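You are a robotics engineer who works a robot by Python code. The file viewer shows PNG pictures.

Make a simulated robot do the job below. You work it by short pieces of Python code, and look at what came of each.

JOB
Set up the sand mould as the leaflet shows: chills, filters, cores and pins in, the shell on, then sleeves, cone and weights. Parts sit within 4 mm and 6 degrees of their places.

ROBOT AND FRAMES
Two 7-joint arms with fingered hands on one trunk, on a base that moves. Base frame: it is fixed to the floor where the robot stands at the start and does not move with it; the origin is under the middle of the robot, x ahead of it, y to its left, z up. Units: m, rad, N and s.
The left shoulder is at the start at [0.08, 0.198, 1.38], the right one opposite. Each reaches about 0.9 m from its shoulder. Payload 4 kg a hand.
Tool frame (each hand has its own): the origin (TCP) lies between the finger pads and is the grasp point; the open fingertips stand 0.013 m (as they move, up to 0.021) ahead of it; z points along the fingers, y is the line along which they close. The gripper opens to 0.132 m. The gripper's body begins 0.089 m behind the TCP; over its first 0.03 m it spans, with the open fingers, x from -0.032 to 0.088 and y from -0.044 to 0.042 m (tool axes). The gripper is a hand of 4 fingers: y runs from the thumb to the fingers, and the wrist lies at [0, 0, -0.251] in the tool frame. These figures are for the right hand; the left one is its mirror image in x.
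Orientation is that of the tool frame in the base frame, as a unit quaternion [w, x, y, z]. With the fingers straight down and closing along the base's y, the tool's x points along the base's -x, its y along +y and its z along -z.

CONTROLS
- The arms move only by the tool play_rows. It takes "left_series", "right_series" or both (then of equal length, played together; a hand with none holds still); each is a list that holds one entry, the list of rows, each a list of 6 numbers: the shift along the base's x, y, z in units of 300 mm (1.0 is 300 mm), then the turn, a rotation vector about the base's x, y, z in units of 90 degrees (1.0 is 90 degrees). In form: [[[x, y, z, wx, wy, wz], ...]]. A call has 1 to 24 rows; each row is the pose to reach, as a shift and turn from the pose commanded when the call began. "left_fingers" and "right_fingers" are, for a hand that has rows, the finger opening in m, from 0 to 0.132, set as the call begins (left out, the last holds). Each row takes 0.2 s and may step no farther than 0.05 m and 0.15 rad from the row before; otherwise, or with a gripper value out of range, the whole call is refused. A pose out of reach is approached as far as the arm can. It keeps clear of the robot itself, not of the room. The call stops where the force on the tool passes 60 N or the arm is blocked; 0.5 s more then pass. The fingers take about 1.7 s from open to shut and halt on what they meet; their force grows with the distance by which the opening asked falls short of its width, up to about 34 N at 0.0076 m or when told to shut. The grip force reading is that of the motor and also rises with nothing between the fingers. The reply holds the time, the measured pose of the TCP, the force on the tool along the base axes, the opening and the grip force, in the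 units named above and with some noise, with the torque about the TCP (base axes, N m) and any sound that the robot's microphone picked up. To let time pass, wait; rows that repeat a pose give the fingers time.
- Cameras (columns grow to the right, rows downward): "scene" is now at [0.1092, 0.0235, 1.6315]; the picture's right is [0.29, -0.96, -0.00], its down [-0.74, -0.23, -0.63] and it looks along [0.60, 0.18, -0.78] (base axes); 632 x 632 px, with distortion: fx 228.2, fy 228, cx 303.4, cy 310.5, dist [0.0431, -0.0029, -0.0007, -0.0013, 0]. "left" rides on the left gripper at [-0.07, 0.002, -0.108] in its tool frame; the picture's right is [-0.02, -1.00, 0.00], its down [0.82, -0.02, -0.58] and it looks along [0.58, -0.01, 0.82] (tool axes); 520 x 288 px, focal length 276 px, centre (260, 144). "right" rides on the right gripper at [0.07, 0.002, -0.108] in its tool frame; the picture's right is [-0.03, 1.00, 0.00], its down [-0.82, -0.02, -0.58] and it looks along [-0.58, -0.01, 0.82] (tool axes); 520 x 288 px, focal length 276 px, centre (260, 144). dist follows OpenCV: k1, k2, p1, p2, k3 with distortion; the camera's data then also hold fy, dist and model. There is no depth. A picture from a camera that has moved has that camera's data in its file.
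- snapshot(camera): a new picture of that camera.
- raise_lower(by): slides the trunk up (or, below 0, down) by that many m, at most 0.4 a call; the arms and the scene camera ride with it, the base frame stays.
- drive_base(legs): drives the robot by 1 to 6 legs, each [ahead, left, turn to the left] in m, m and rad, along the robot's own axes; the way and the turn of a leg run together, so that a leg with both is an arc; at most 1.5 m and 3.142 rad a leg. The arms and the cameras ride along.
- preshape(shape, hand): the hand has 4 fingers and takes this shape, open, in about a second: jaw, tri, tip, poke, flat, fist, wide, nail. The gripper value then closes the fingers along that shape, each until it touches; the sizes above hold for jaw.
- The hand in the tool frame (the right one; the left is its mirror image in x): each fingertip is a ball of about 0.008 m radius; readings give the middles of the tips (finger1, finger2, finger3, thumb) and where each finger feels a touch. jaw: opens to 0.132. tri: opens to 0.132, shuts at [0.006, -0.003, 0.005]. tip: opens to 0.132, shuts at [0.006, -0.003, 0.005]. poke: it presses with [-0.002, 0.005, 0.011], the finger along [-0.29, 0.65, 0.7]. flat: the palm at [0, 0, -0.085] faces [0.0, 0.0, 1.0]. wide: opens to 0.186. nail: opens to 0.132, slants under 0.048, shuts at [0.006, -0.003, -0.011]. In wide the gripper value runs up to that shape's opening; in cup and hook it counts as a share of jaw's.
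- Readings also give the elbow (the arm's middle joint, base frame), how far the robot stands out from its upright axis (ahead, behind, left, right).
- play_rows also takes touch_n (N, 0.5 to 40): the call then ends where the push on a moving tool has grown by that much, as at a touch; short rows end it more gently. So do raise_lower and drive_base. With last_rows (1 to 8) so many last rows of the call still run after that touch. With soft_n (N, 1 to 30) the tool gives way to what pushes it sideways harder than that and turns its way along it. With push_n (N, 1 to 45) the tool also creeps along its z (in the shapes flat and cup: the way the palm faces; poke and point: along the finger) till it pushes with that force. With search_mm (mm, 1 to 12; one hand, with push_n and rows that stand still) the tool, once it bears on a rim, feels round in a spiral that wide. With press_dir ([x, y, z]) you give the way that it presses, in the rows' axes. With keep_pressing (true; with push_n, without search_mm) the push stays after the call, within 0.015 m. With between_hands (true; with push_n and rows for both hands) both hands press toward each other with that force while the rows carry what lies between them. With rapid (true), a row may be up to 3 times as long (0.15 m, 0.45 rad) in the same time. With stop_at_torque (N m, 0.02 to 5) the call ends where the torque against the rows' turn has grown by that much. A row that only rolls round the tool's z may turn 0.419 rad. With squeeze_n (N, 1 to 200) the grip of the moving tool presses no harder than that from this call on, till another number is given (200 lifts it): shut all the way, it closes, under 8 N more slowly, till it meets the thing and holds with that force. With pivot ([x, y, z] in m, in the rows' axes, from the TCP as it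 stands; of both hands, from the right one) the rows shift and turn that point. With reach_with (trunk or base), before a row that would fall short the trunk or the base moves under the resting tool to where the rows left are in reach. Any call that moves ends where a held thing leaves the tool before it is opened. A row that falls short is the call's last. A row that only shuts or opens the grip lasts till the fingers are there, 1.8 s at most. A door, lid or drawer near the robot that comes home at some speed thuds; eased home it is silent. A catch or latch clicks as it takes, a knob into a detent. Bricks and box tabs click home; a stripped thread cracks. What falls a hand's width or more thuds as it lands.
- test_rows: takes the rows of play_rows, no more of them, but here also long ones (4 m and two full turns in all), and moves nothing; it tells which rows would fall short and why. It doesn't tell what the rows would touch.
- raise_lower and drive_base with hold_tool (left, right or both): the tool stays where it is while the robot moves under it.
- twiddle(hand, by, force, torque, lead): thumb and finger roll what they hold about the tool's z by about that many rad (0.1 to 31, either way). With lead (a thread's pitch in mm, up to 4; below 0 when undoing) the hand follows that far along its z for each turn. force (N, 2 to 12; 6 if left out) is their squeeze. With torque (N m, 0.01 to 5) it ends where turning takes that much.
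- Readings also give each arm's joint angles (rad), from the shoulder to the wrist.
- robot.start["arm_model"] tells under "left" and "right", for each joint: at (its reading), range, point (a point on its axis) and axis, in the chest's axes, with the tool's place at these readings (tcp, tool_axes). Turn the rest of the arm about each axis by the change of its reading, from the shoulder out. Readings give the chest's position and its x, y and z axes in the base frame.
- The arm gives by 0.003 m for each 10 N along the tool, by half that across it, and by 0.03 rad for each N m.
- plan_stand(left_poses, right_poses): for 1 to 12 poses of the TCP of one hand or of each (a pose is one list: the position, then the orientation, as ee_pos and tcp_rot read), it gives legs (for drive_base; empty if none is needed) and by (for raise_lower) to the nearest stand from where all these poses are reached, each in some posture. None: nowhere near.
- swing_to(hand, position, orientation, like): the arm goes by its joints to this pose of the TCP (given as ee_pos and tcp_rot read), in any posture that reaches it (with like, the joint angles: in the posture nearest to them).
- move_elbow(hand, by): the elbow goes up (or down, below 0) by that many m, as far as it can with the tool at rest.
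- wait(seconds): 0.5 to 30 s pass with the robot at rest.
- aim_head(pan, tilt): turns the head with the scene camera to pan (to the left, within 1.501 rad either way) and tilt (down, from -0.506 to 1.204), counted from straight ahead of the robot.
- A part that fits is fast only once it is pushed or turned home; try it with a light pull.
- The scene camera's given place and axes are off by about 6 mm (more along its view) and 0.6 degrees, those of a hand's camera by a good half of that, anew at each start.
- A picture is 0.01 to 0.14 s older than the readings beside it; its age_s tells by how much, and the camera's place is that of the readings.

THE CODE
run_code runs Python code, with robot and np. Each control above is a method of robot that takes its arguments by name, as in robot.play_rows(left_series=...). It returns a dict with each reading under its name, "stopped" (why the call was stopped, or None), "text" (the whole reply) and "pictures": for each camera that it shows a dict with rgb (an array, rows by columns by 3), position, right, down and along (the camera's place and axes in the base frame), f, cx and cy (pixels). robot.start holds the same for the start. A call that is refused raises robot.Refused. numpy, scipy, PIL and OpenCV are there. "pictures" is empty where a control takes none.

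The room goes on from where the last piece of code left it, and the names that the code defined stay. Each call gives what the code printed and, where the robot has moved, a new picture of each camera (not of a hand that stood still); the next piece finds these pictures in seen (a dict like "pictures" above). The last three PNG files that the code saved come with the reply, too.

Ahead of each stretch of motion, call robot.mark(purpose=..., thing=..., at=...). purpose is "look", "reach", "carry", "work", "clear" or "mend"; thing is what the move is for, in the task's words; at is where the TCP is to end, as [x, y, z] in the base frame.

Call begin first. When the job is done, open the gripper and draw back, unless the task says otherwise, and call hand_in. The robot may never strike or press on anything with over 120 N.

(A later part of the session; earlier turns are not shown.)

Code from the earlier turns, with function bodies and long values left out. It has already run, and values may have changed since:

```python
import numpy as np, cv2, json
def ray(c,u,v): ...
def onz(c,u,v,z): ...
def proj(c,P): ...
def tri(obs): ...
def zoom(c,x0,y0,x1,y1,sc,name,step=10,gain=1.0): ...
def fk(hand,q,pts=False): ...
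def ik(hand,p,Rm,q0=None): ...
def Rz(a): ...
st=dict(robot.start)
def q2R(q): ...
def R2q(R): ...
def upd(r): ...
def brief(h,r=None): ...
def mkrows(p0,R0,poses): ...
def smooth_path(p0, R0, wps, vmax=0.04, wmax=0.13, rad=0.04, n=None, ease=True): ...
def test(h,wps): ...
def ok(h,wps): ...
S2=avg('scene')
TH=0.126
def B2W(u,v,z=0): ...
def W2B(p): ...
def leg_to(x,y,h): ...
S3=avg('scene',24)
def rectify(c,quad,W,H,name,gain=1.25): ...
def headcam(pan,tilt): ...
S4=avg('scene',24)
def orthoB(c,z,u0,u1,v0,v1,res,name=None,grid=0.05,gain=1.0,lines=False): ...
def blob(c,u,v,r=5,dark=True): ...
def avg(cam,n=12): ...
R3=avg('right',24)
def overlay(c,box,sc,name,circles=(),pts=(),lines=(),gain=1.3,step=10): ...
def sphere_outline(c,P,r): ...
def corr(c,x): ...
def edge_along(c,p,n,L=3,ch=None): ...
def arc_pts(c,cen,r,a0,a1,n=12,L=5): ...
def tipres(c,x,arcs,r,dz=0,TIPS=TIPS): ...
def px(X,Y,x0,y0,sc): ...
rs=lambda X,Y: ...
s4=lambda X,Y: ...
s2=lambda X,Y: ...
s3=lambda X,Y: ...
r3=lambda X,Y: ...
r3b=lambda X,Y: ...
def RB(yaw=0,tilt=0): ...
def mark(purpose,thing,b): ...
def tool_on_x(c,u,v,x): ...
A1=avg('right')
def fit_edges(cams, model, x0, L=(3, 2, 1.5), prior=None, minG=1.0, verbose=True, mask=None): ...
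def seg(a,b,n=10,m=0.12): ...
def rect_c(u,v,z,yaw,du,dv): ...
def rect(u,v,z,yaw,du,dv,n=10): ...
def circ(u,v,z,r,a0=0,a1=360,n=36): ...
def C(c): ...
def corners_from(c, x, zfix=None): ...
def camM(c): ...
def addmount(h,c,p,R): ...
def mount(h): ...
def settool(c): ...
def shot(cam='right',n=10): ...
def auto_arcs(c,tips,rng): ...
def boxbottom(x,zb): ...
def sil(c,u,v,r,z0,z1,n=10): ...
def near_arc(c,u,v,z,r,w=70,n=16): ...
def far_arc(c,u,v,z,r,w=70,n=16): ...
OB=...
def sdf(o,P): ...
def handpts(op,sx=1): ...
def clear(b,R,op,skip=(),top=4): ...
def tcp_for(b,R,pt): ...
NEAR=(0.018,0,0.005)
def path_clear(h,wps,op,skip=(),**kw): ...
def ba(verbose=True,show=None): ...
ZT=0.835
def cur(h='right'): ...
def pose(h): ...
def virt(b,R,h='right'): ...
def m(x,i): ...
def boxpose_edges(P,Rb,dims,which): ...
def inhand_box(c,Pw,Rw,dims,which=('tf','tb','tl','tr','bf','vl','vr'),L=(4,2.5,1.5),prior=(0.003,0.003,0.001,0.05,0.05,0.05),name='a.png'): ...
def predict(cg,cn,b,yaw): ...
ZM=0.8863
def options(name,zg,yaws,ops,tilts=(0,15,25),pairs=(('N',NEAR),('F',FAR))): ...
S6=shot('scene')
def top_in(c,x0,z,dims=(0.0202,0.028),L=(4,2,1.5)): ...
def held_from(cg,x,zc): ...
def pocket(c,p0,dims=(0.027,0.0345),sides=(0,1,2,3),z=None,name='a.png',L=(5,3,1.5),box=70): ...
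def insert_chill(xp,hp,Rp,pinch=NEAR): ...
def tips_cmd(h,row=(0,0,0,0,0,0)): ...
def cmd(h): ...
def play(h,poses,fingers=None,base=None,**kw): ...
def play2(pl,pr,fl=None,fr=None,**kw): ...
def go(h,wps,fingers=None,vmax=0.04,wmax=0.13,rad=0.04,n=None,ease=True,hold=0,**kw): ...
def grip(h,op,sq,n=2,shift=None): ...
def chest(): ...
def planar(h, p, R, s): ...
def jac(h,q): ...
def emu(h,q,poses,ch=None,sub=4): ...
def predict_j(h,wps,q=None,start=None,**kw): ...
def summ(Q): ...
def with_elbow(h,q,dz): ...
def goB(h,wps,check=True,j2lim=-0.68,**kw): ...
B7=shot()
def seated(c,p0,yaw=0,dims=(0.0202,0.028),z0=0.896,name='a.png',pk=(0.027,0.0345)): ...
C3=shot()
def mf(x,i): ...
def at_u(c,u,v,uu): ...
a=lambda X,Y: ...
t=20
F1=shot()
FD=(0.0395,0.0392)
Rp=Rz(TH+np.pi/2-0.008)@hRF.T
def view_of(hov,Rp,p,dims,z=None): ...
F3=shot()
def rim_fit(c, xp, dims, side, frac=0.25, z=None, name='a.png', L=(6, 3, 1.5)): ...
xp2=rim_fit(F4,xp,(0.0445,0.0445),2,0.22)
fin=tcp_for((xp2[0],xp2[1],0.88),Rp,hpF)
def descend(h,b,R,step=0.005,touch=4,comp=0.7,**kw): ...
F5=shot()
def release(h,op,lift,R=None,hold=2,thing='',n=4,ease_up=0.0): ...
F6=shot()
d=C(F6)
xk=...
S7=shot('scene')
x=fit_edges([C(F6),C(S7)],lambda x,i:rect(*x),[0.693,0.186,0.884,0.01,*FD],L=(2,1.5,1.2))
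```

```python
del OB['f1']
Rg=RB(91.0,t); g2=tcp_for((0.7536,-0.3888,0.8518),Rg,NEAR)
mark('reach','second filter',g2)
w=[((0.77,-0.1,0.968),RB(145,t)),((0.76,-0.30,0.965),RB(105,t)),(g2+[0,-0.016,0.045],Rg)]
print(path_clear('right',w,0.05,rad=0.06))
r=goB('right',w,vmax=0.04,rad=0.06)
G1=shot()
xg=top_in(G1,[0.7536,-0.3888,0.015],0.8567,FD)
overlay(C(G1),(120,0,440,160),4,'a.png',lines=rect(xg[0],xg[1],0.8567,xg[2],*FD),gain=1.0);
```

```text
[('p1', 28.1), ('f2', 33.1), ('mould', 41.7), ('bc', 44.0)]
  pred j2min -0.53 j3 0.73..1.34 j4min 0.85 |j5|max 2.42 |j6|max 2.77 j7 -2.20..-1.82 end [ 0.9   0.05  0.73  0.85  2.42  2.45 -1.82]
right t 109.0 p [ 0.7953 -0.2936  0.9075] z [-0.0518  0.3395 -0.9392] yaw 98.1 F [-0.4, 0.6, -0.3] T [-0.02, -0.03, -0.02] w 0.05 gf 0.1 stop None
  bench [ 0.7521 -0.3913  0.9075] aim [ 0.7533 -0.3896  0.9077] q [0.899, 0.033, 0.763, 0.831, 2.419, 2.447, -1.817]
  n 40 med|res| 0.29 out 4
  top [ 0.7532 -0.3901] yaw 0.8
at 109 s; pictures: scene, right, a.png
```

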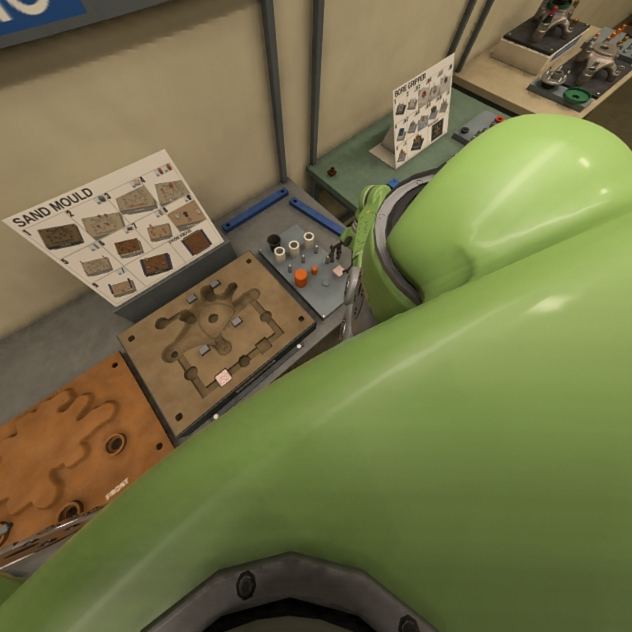

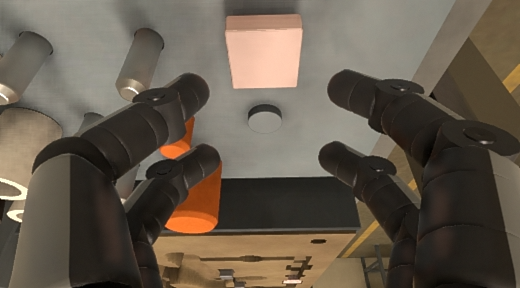

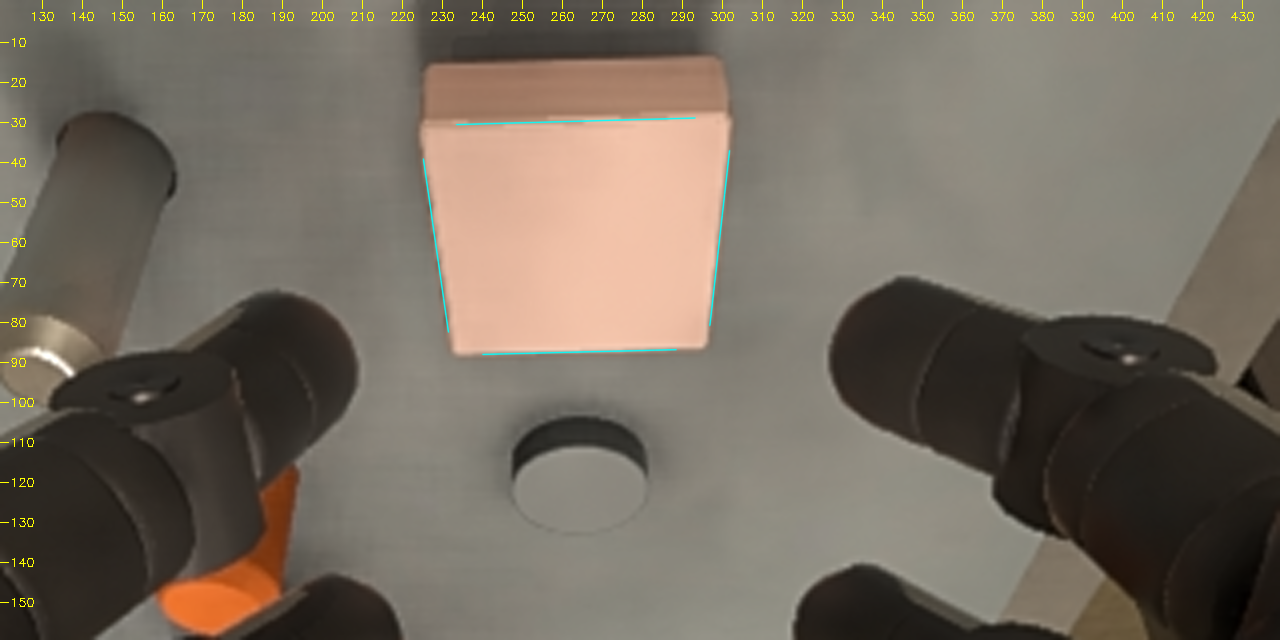

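```python
Rg=RB(90.9,t); g2=tcp_for((0.7534,-0.3893,0.8522),Rg,NEAR)
r=goB('right',[(g2,Rg)],vmax=0.014)
r=grip('right',0.028,10)
G2=shot()
xg=top_in(G2,[0.7534,-0.3893,0.015],0.8567,FD); xg[2]=0.5*(xg[2]+0.015)
hpF,hRF=held_from(G2,xg,0.850); print(hpF)
assert st['right_finger_force']>6
Rp=Rz(TH+np.pi/2-0.008)@hRF.T
xp=np.array([0.6955,0.0272]); fin=tcp_for((xp[0],xp[1],ZM+0.007+0.007),Rp,hpF)
mark('carry','second filter to the right pocket',(0.68,0.027,0.894))
w=[(g2+[0,-0.005,0.085],Rg),((0.79,-0.16,0.965),RB(140,t)),(fin+[0.035,-0.025,0.04],Rp),(fin+[0,0,0.015],Rp),(fin,Rp)]
print(summ(predict_j('right',w)))
```

```text
pred j2min 0.04 j3 0.62..0.73 j4min 0.84 |j5|max 2.54 |j6|max 2.41 j7 -1.79..-1.69 end [ 0.87  0.05  0.62  0.86  2.54  2.27 -1.69]
right t 110.3 p [ 0.7939 -0.2771  0.862 ] z [-0.0475  0.3374 -0.9402] yaw 98.1 F [0.3, -0.9, 0.0] T [0.01, 0.01, 0.03] w 0.05 gf 0.1 stop None
  bench [ 0.7528 -0.3747  0.862 ] aim [ 0.7532 -0.3741  0.8631] q [0.878, 0.045, 0.628, 0.864, 2.539, 2.274, -1.696]
right t 111.6 p [ 0.7938 -0.2772  0.8621] z [-0.0468  0.337  -0.9404] yaw 98.2 F [-0.6, 0.3, 0.6] T [0.05, -0.03, -0.01] w 0.0308 gf 10.0 stop None
  tips [[0.0175, 0.0261, 0.0051], [-0.0189, 0.0096, 0.0], [-0.0175, -0.0085, -0.0004], [0.0198, -0.0246, 0.0047]] touch [[0.0177, 0.0209, 0.0045], None, None, [0.0189, -0.0191, 0.0056]]
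  n 40 med|res| 0.47 out 9
  top [ 0.7524 -0.3905] yaw 0.5
[0.0188 0.0005 0.006 ]
j2min -0.64 j3 0.66..1.39 j4min 0.81 |j5|max 2.51 |j6|max 2.73 j7 -2.32..-1.72 end [-0.46 -0.61  1.16  1.1   2.27  2.56 -2.11]
at 112 s; pictures: scene, right
```

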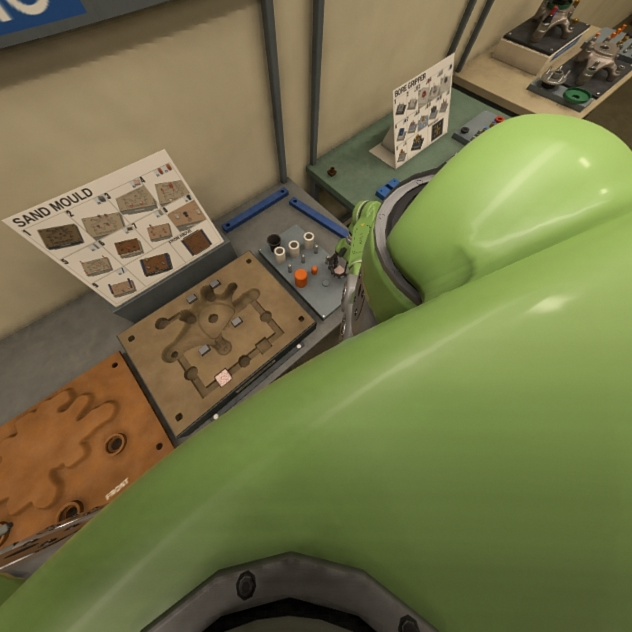

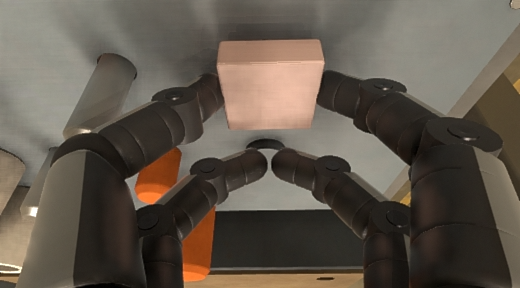

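```python
r=goB('right',w,vmax=0.035,rad=0.04)
G3=shot(); Pw=G3['tp']+G3['tR']@hpF; print('filter',W2B(Pw))
xp2=rim_fit(G3,xp,(0.0445,0.0445),2,0.22,L=(7,3,1.5))
```

```text
pred j2min -0.63 j3 0.69..1.39 j4min 0.82 |j5|max 2.49 |j6|max 2.73 j7 -2.32..-1.73 end [-0.46 -0.6   1.15  1.1   2.27  2.57 -2.11]
right t 115.8 p [0.6713 0.1123 0.9112] z [-0.336  -0.0438 -0.9408] yaw -173.2 F [-0.1, 0.7, 0.2] T [0.0, 0.02, -0.01] w 0.0303 gf 7.7 stop None
  bench [0.6801 0.0271 0.9112] aim [0.6798 0.0278 0.9124] q [-0.463, -0.623, 1.171, 1.098, 2.276, 2.555, -2.094]
filter [0.6958 0.0264 0.8992]
  n 22 med|res| 0.45 out 5
  rim [0.6969 0.0265] was [0.6955 0.0272]
at 116 s; pictures: scene, right, a.png
```

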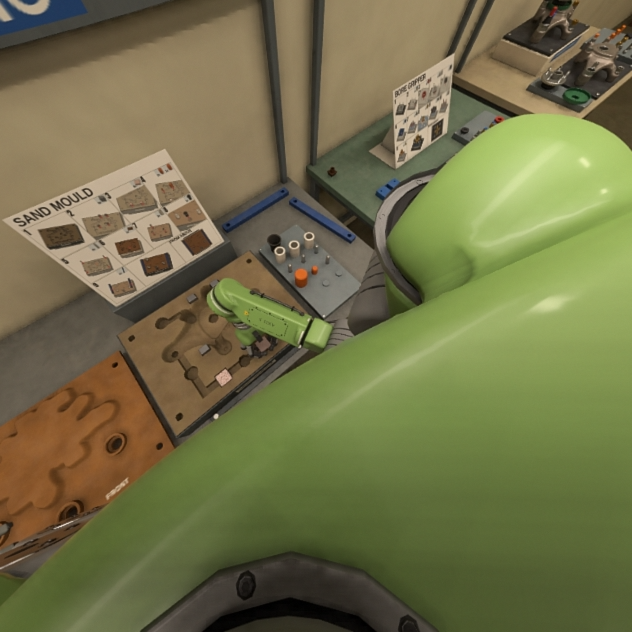

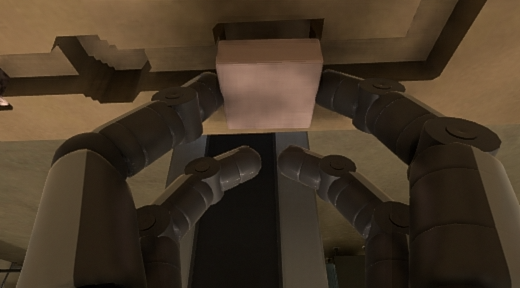

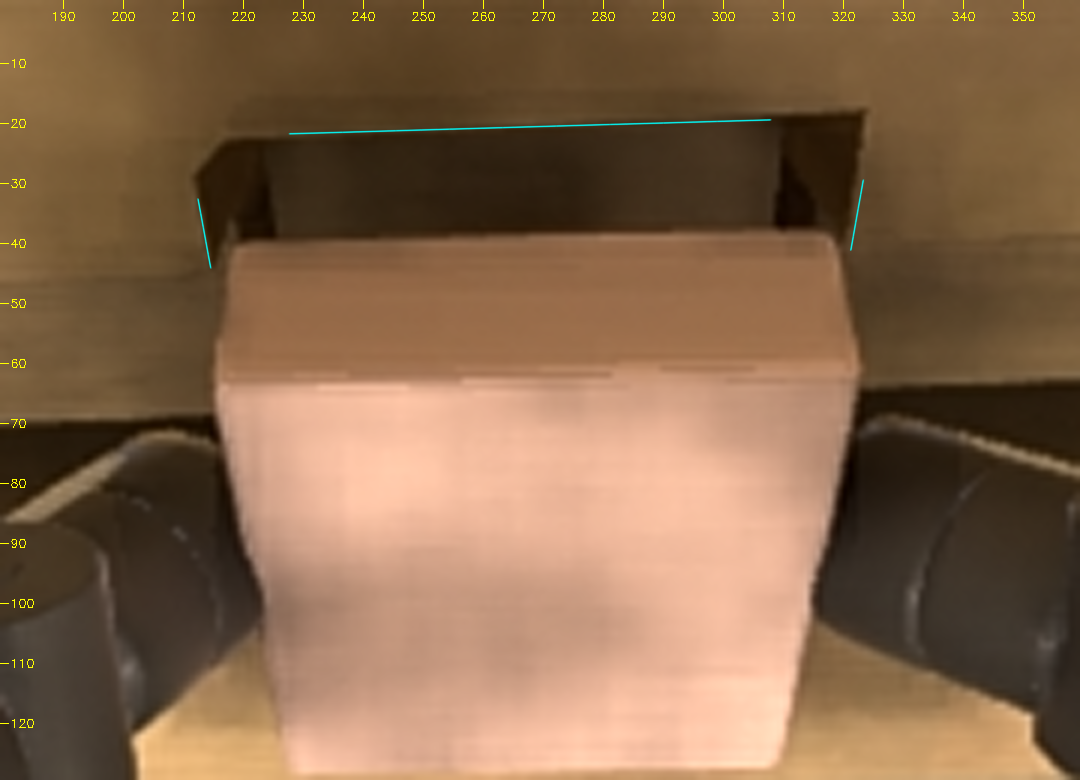

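```python
fin=tcp_for((xp2[0]-0.0003,xp2[1],0.88),Rp,hpF); fin[2]+=0.8838-(B2W(*fin)+Rp@np.array(NEAR))[2]
r=descend('right',fin,Rp,step=0.004,touch=5)
if W2B(pose('right')[0])[2]<fin[2]+0.003:
    r=release('right',0.05,(0.04,-0.02,0.055),thing='second filter',hold=3,n=6,ease_up=0.001)
    G4=shot(); xs=seated(G4,xp2,z0=0.884,dims=FD,pk=(0.0445,0.0445))
    print(fit_edges([C(G4)],lambda x,i:rect(*x,*FD),[xs[0],xs[1],0.884,xs[2]],L=(3,2,1.5)))
```

```text
track err mm [ 0.3 -0.7 -1.3]
right t 117.5 p [0.6713 0.1126 0.8948] z [-0.335  -0.0426 -0.9413] yaw -173.1 F [0.1, -0.1, 1.1] T [0.0, -0.03, 0.01] w 0.0289 gf 8.0 stop None
  at [0.6802 0.0274 0.8948] aim [0.6809 0.027  0.8946]
right t 119.7 p [0.7148 0.0968 0.9499] z [-0.3355 -0.0441 -0.941 ] yaw -173.2 F [-0.3, -0.5, -0.5] T [-0.02, 0.0, 0.0] w 0.0505 gf 0.1 stop None
  n 40 med|res| 0.24 out 0
  top at [0.696  0.0262] yaw 0.1
  n 40 med|res| 0.14 out 0
[0.6968 0.0261 0.8849 0.0009]
at 120 s; pictures: scene, right, a.png
```

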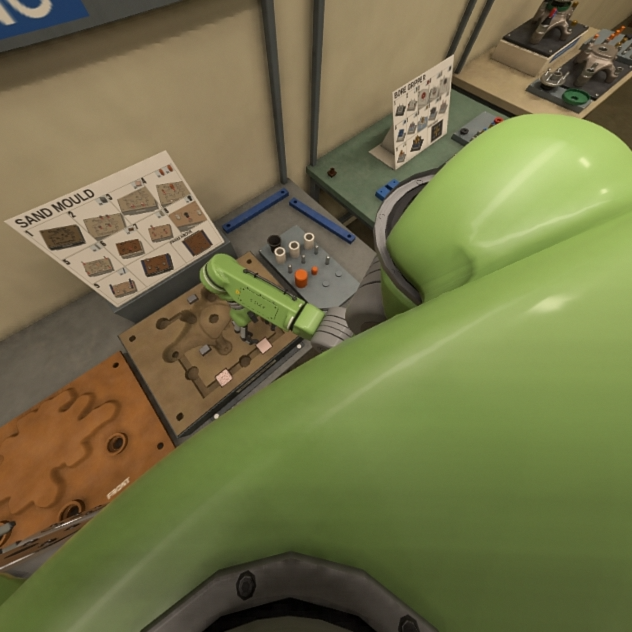

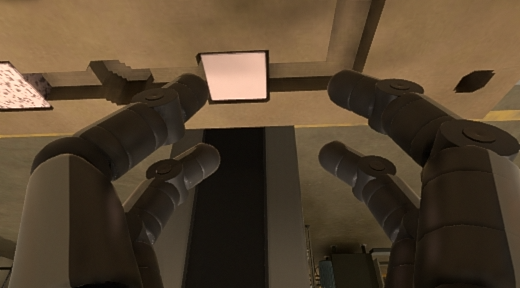

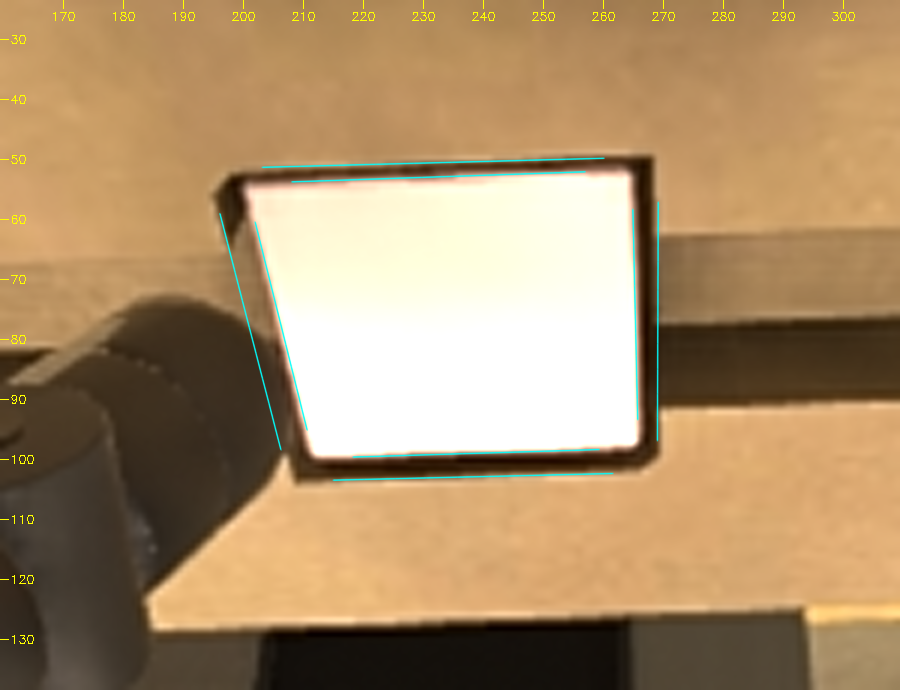

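```python
del OB['f2']
S8=shot('scene')
cams=[C(S2),C(S3),C(S4),C(S6),C(S8)]
Pb,e=tri([(C(S2),310.8,286.3),(C(S3),333.2,362),(C(S4),209,314.5)]); print(W2B(Pb),e)
Ps,e=tri([(C(S2),275.5,284.2),(C(S3),287.5,357.7),(C(S4),166.5,353)]); print(W2B(Ps),e)
xb=fit_edges(cams,lambda x,i:[circ(*x)],[*W2B(Pb),0.018],L=(2,1.5,1)); print('big socket',xb)
xs_=fit_edges(cams,lambda x,i:[circ(*x)],[*W2B(Ps),0.01],L=(1.5,1.2,1)); print('small socket',xs_)
def show_at(c,b,half,sc,name,lines=(),gain=1.5):
    d=C(c); uv=proj(d,B2W(*b))[0]; overlay(d,(uv[0]-half*1.3,uv[1]-half,uv[0]+half*1.3,uv[1]+half),sc,name,lines=lines,gain=gain)
show_at(B7,xs_[:3],45,9,'a.png',[circ(*xs_)])
show_at(C3,xb[:3],45,9,'b.png',[circ(*xb)])
show_at(S6,xb[:3],60,7,'c.png',[circ(*xb),circ(*xs_)])
```

```text
[0.9165 0.1096 0.8341] [array([0. , 0.1]), array([0. , 0.5]), array([-0.6, -0.3])]
[0.8662 0.2746 0.8705] [array([-0.3, -0.1]), array([-0.3,  0.3]), array([ 0.4, -0.8])]
  n 180 med|res| 0.13 out 0
big socket [0.9199 0.1093 0.83   0.0188]
  n 180 med|res| 0.14 out 0
small socket [0.8706 0.2743 0.8645 0.0108]
at 120 s; pictures: a.png, b.png, c.png
```

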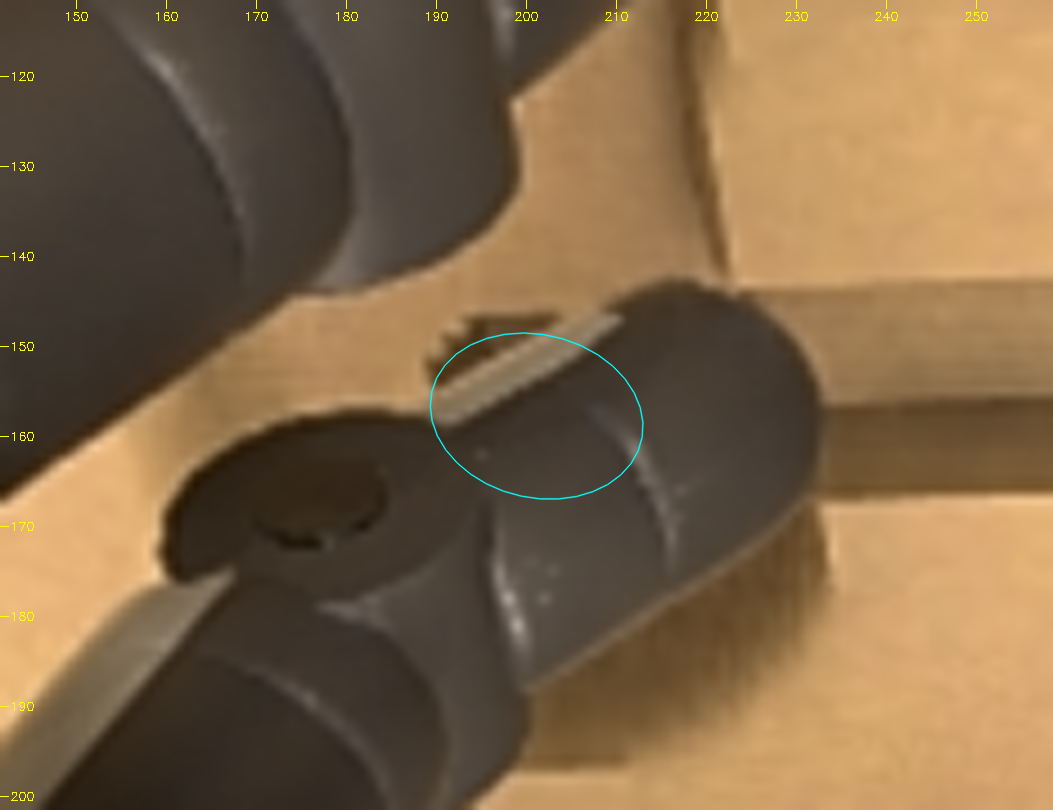

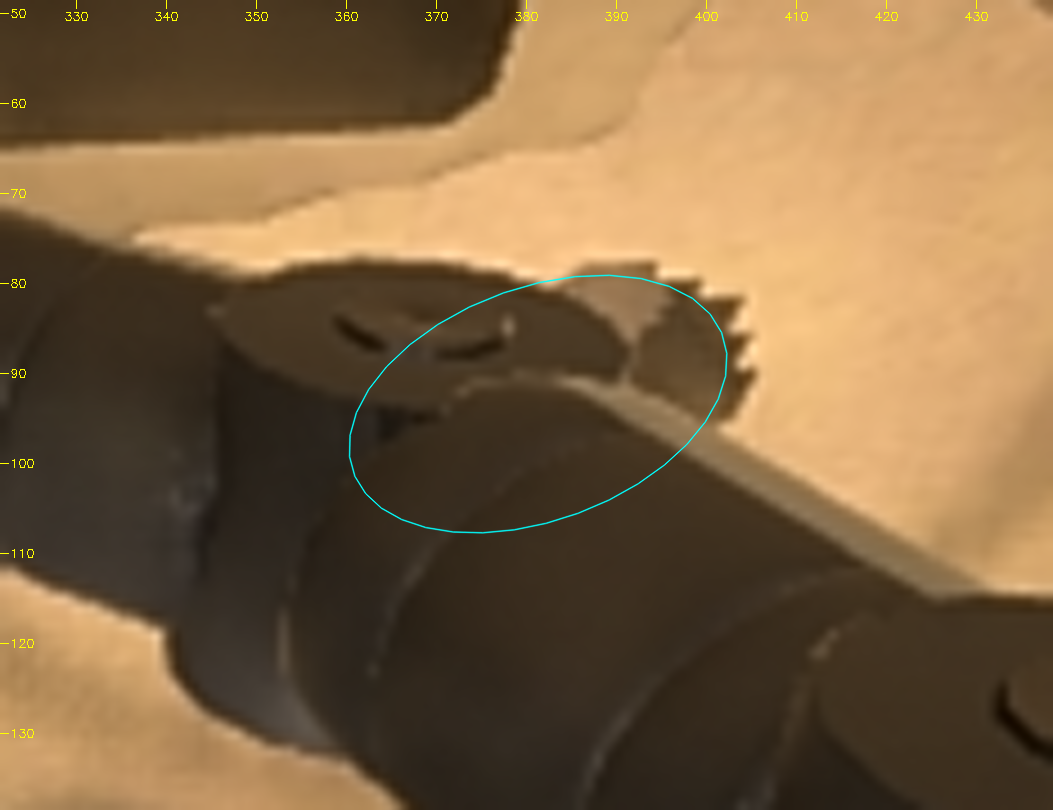

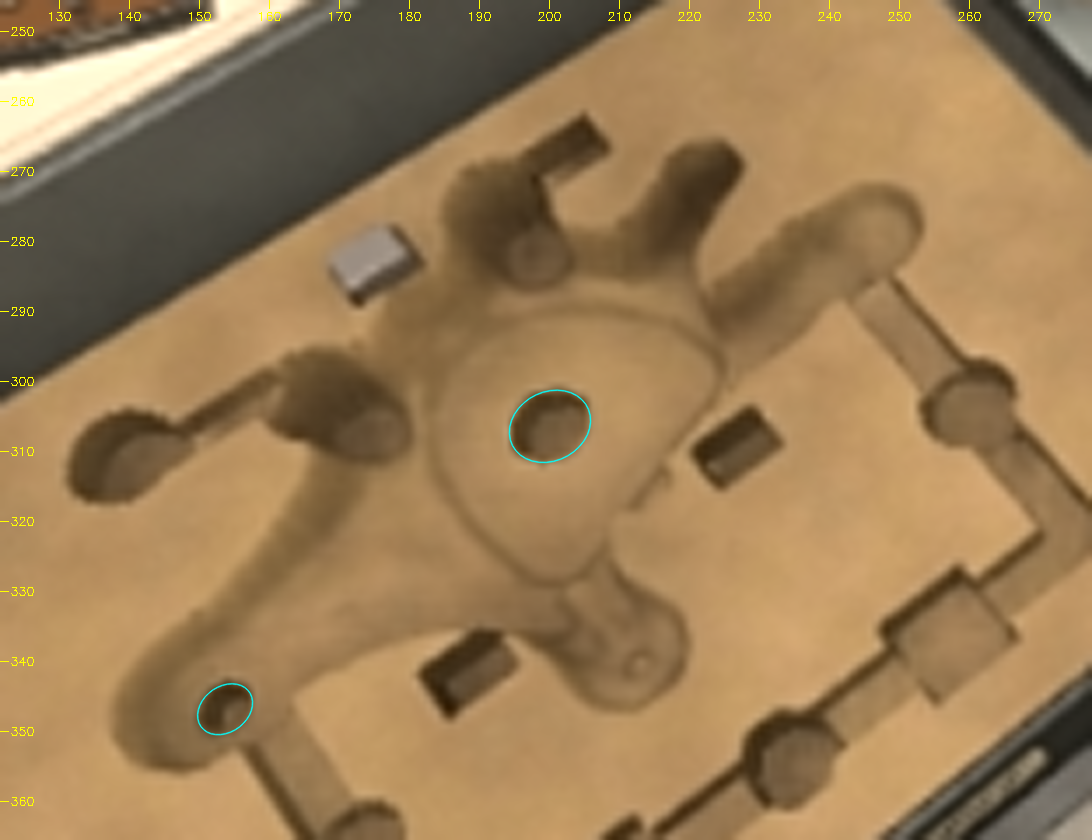

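```python
Rg=RB(90,0); gb=np.array([0.821,-0.2452,0.894])
print(clear(gb,Rg,0.056,top=4))
mark('reach','big core',gb)
r=goB('right',[((0.80,-0.12,0.975),RB(125,8)),(gb+[0,-0.006,0.052],Rg)],fingers=0.056,vmax=0.035,rad=0.08)
K1=shot()
def cyl_top(c,x0,z,r,L=(4,2,1.5),w=None,name='a.png',gain=1.1):
    d=C(c); mk=lambda x,i:[circ(x[0],x[1],z,r) if w is None else far_arc(d,x[0],x[1],z,r,w,24)]
    x=fit_edges([d],mk,x0[:2],L=L); print('  top',x); uv=proj(d,B2W(x[0],x[1],z))[0]
    if name: overlay(d,(uv[0]-110,uv[1]-85,uv[0]+110,uv[1]+75),5,name,lines=mk(x,0),gain=gain)
    return x
cams=[C(K1),C(A1),C(R3)]
x=fit_edges(cams,lambda x,i:[far_arc(cams[i],*x,w=60,n=20),near_arc(cams[i],*x,w=60,n=20)],[0.821,-0.2452,0.901,0.022],L=(3,2,1.5)); print(x)
overlay(C(K1),(160,0,380,160),5,'a.png',lines=[circ(*x)],gain=1.0);
```

```text
[('bc', 6.5), ('p4', 21.8), ('tray', 43.5), ('p3', 46.5)]
  pred j2min -0.59 j3 0.91..1.35 j4min 0.92 |j5|max 2.27 |j6|max 2.64 j7 -2.24..-1.23 end [ 0.36 -0.31  0.91  1.25  2.27  2.34 -1.23]
right t 122.9 p [ 0.8465 -0.148   0.9459] z [ 0.0043  0.0025 -0.9999] yaw 97.2 F [-0.2, -0.5, 0.1] T [-0.02, -0.01, -0.02] w 0.0552 gf 0.0 stop None
  bench [ 0.8212 -0.2532  0.9459] aim [ 0.821  -0.2512  0.946 ] q [0.368, -0.319, 0.915, 1.253, 2.278, 2.342, -1.237]
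  n 120 med|res| 0.42 out 30
[ 0.822  -0.2454  0.9007  0.0222]
at 123 s; pictures: scene, right, a.png
```

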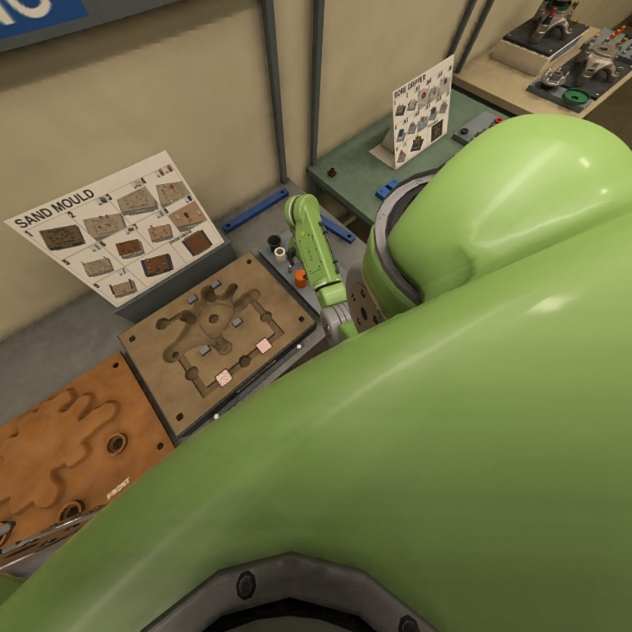

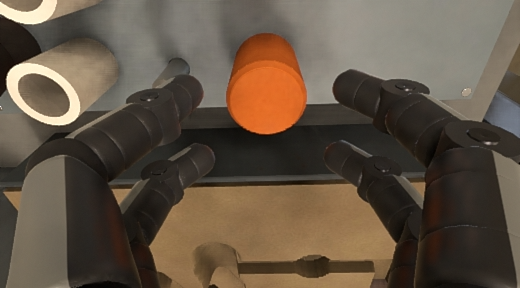

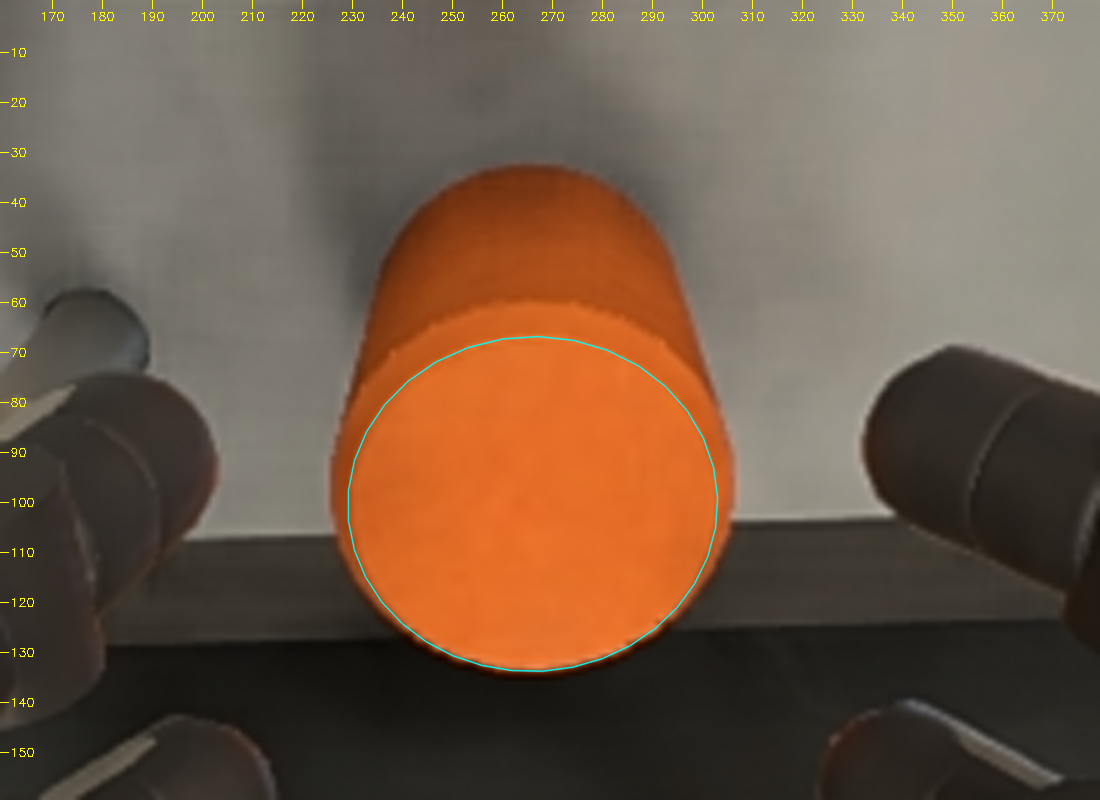

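```python
xk=cyl_top(K1,x,0.9007,0.0222,name=None)
gb=np.array([0.5*(xk[0]+0.8215),0.5*(xk[1]-0.2454),0.893])
r=goB('right',[(gb+[0,0,0.02],Rg),(gb,Rg)],vmax=0.015,rad=0.01)
r=grip('right',0.02,16)
K2=shot(); xk=cyl_top(K2,gb,0.9007,0.0222)
hpK=K2['tR'].T@(B2W(xk[0],xk[1],ZT)-K2['tp']); print(hpK)
```

```text
n 36 med|res| 0.25 out 5
  top [ 0.8219 -0.2454]
  pred j2min -0.31 j3 0.75..0.89 j4min 1.24 |j5|max 2.40 |j6|max 2.32 j7 -1.22..-1.09 end [ 0.35 -0.26  0.75  1.24  2.4   2.14 -1.09]
right t 124.4 p [ 0.8457 -0.1406  0.8933] z [ 0.001  -0.0008 -0.9999] yaw 97.3 F [0.0, 0.1, 0.5] T [0.01, -0.02, 0.0] w 0.0552 gf 0.1 stop None
  bench [ 0.8213 -0.2457  0.8933] aim [ 0.8217 -0.2454  0.893 ] q [0.349, -0.269, 0.752, 1.243, 2.402, 2.143, -1.093]
right t 126.6 p [ 0.8455 -0.1405  0.8936] z [ 0.0023 -0.0011 -0.9999] yaw 97.3 F [0.9, 1.1, -0.5] T [-0.04, -0.05, 0.01] w 0.0345 gf 12.9 stop None
  tips [[0.0172, 0.0233, 0.0045], [-0.0168, 0.0241, 0.0041], [-0.0182, -0.0237, 0.0045], [0.0198, -0.0229, 0.004]] touch [[0.0142, 0.0175, 0.004], [-0.0155, 0.0196, 0.0043], [-0.0156, -0.0201, 0.0052], [0.016, -0.0177, 0.0045]]
  n 36 med|res| 0.20 out 6
  top [ 0.8214 -0.2437]
[-0.002  -0.0001  0.0586]
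at 127 s; pictures: scene, right, a.png
```

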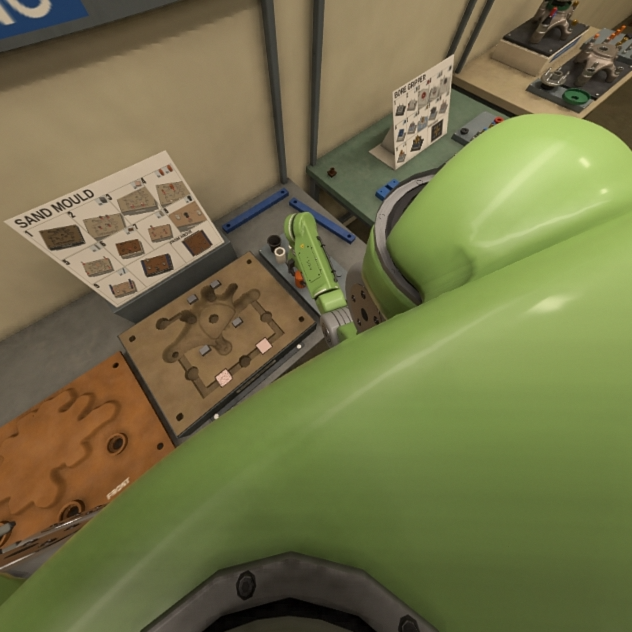

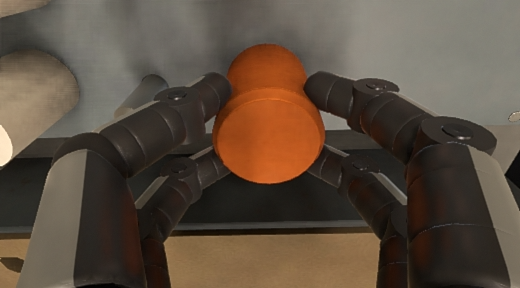

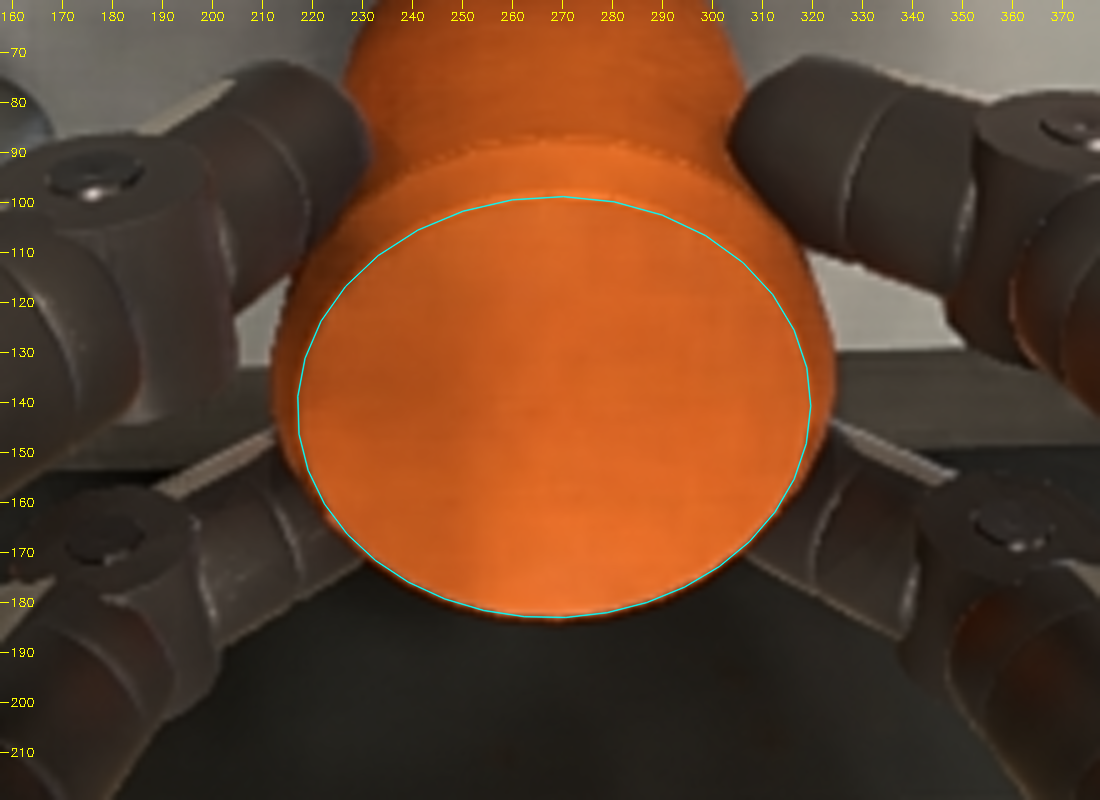

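```python
Rp=RB(90,0)
hov=np.array([0.92-0.052,0.11,0.99]); vc=virt(hov,Rp); print(np.round(proj(vc,circ(0.92,0.11,0.831,0.019,n=5))).tolist())
mark('carry','big core to its socket',(0.92,0.11,0.89))
p=W2B(cmd('right')[0])
r=goB('right',[(p+[0,0,0.03],Rg)],vmax=0.01,ease=False)
print(r.get('right_touch'))
r=goB('right',[(p+[0.005,0,0.115],Rg),((0.868,-0.05,1.008),Rp),(hov,Rp)],vmax=0.035,rad=0.05)
K3=shot(); S9=shot('scene')
show_at(K3,(0.92,0.11,0.831),60,7,'a.png',[circ(*xb)])
show_at(S9,(0.85,-0.3,0.85),50,9,'b.png',gain=1.2)
```

```text
[[188.0, 41.0], [211.0, 61.0], [229.0, 40.0], [206.0, 19.0], [188.0, 41.0]]
  pred j2min -0.30 j3 0.77..0.84 j4min 1.25 |j5|max 2.38 |j6|max 2.26 j7 -1.16..-1.11 end [ 0.35 -0.3   0.84  1.26  2.33  2.26 -1.16]
right t 128.0 p [ 0.8463 -0.1425  0.9236] z [-0.     -0.0032 -1.    ] yaw 97.4 F [-0.3, -0.2, -2.4] T [-0.01, -0.02, -0.01] w 0.0344 gf 15.7 stop None
  bench [ 0.8217 -0.2477  0.9236] aim [ 0.8215 -0.2452  0.923 ] q [0.351, -0.302, 0.843, 1.262, 2.327, 2.262, -1.169]
[[0.016, 0.0178, 0.004], [-0.0154, 0.0198, 0.0038], [-0.0169, -0.0194, 0.004], [0.0153, -0.0171, 0.0039]]
  pred j2min -0.37 j3 0.70..1.13 j4min 1.14 |j5|max 2.28 |j6|max 2.63 j7 -1.34..-0.47 end [-0.52  0.09  0.7   1.14  2.15  2.51 -0.47]
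right t 131.6 p [0.845  0.2181 0.9899] z [-0.0001 -0.0032 -1.    ] yaw 97.3 F [-0.5, 1.1, -1.8] T [-0.02, 0.02, 0.01] w 0.0344 gf 16.2 stop None
  bench [0.8657 0.1101 0.9899] aim [0.868 0.11  0.99 ] q [-0.524, 0.084, 0.7, 1.157, 2.14, 2.522, -0.482]
at 132 s; pictures: scene, right, a.png, b.png
```

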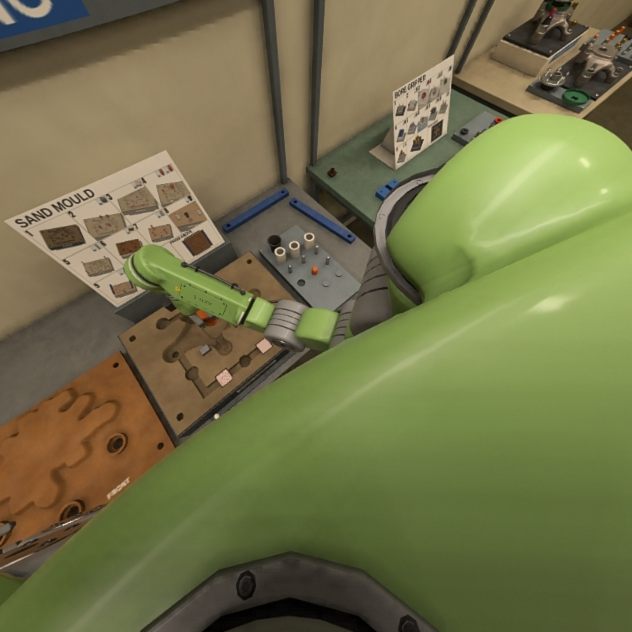

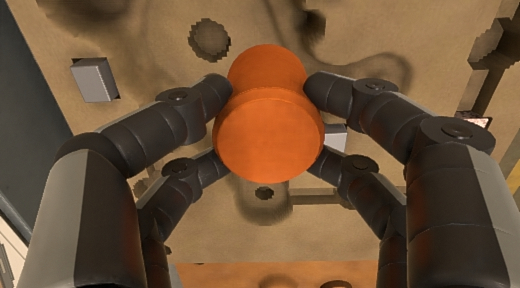

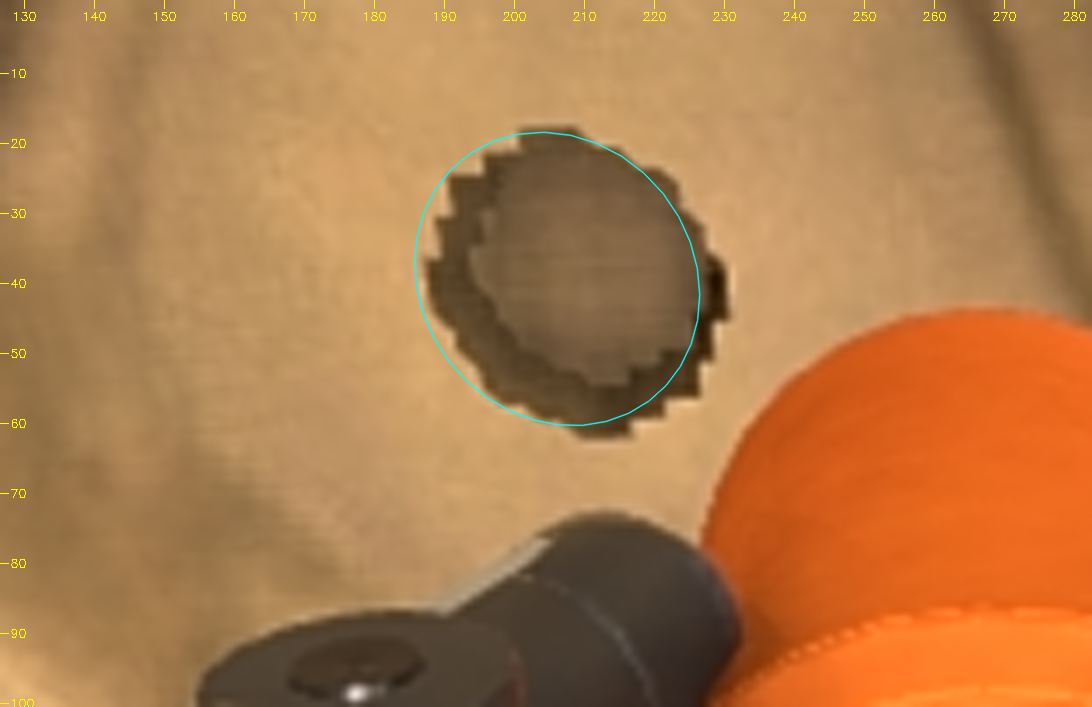

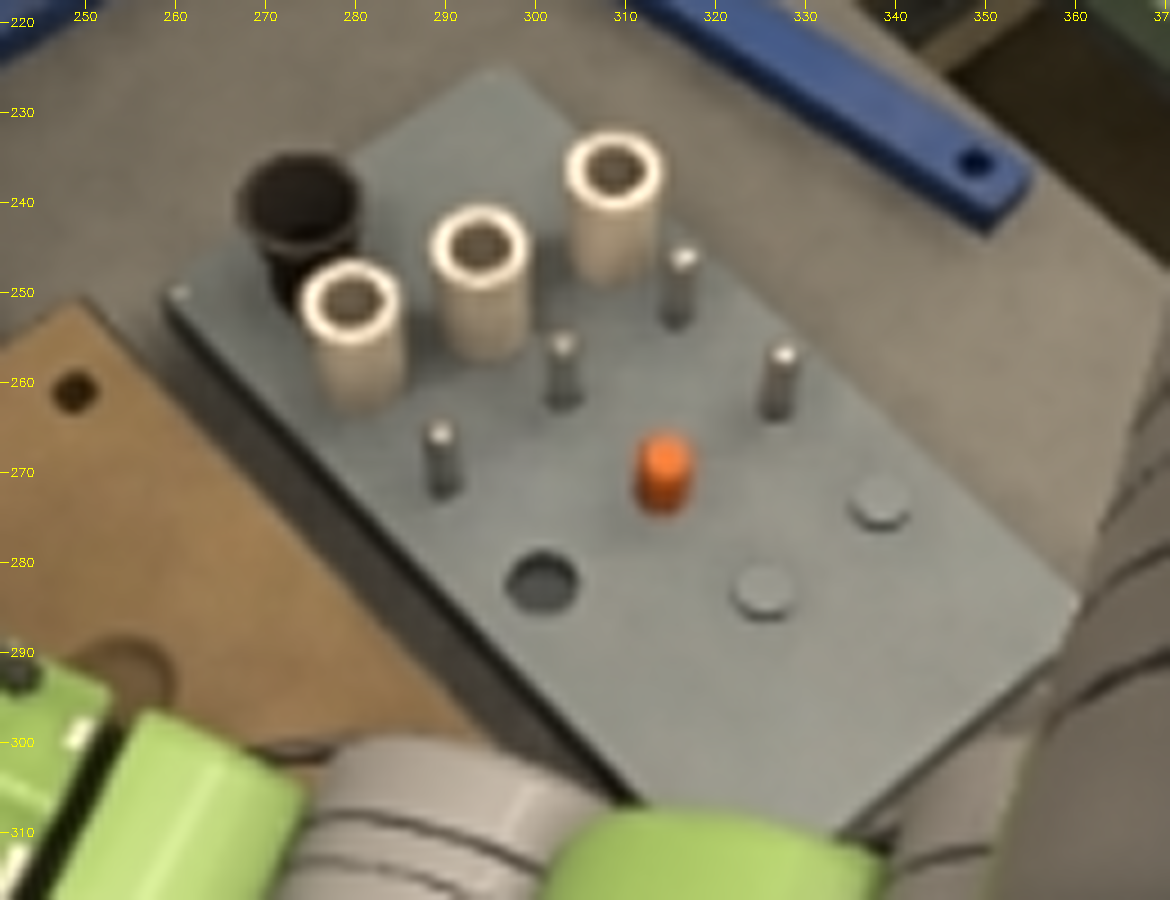

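```python
cams=[C(K3),C(C3),C(S2),C(S3),C(S4),C(S6)]
xb2=fit_edges(cams,lambda x,i:[circ(*x,n=72) if i==0 else circ(*x,a0=20,a1=160,n=20)[:0+20] if i==1 else circ(*x,n=24)],xb+[-0.002,0.0005,0,0],L=(3,2,1.5),mask=lambda i,uv:i==1 and (uv[0]<392 or uv[1]>94)); print('socket',xb2)
for z in (0.828,0.831,0.834): print(z,fit_edges([C(K3)],lambda x,i:[circ(x[0],x[1],z,x[2],n=72)],[0.918,0.11,0.019],L=(3,2,2)))
print('tray hole',fit_edges([C(S9)],lambda x,i:[circ(x[0],x[1],ZT,x[2])],[0.821,-0.245,0.016],L=(2,1.5,1)))
cams=[C(K3),C(S2),C(S3),C(S4),C(S6)]
xs2=fit_edges(cams,lambda x,i:[circ(*x,n=48 if i==0 else 20)],xs_,L=(3,2,1.5)); print('small socket',xs2)
d=C(K3); Pw=W2B(K3['tp']+K3['tR']@hpK); print('foot pred',Pw)
xf=fit_edges([d],lambda x,i:[near_arc(d,x[0],x[1],Pw[2]+0.002,x[2],w=65,n=30)],[Pw[0],Pw[1],0.0245],prior=[0.005,0.005,0.0003]); print('foot',xf)
hpK2=K3['tR'].T@(B2W(xf[0],xf[1],Pw[2])-K3['tp']); print(hpK2)
overlay(d,(170,0,350,220),5,'a.png',lines=[circ(*xb2),circ(*xs2),circ(xf[0],xf[1],Pw[2]+0.002,xf[2])],gain=1.3);
```

```text
n 178 med|res| 0.27 out 26
socket [0.9167 0.1091 0.8343 0.0188]
  n 72 med|res| 0.57 out 23
0.828 [0.9175 0.1106 0.0189]
  n 72 med|res| 0.57 out 25
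0.831 [0.9169 0.1098 0.0187]
  n 72 med|res| 0.58 out 22
0.834 [0.9164 0.1091 0.0185]
  n 36 med|res| 0.08 out 0
tray hole [ 0.8225 -0.2445  0.0163]
  n 128 med|res| 0.26 out 0
small socket [0.8697 0.2736 0.8644 0.0108]
foot pred [0.8658 0.112  0.9313]
  n 30 med|res| 0.10 out 0
foot [0.8657 0.1107 0.0246]
[-0.0007 -0.      0.0586]
at 132 s; pictures: a.png
```

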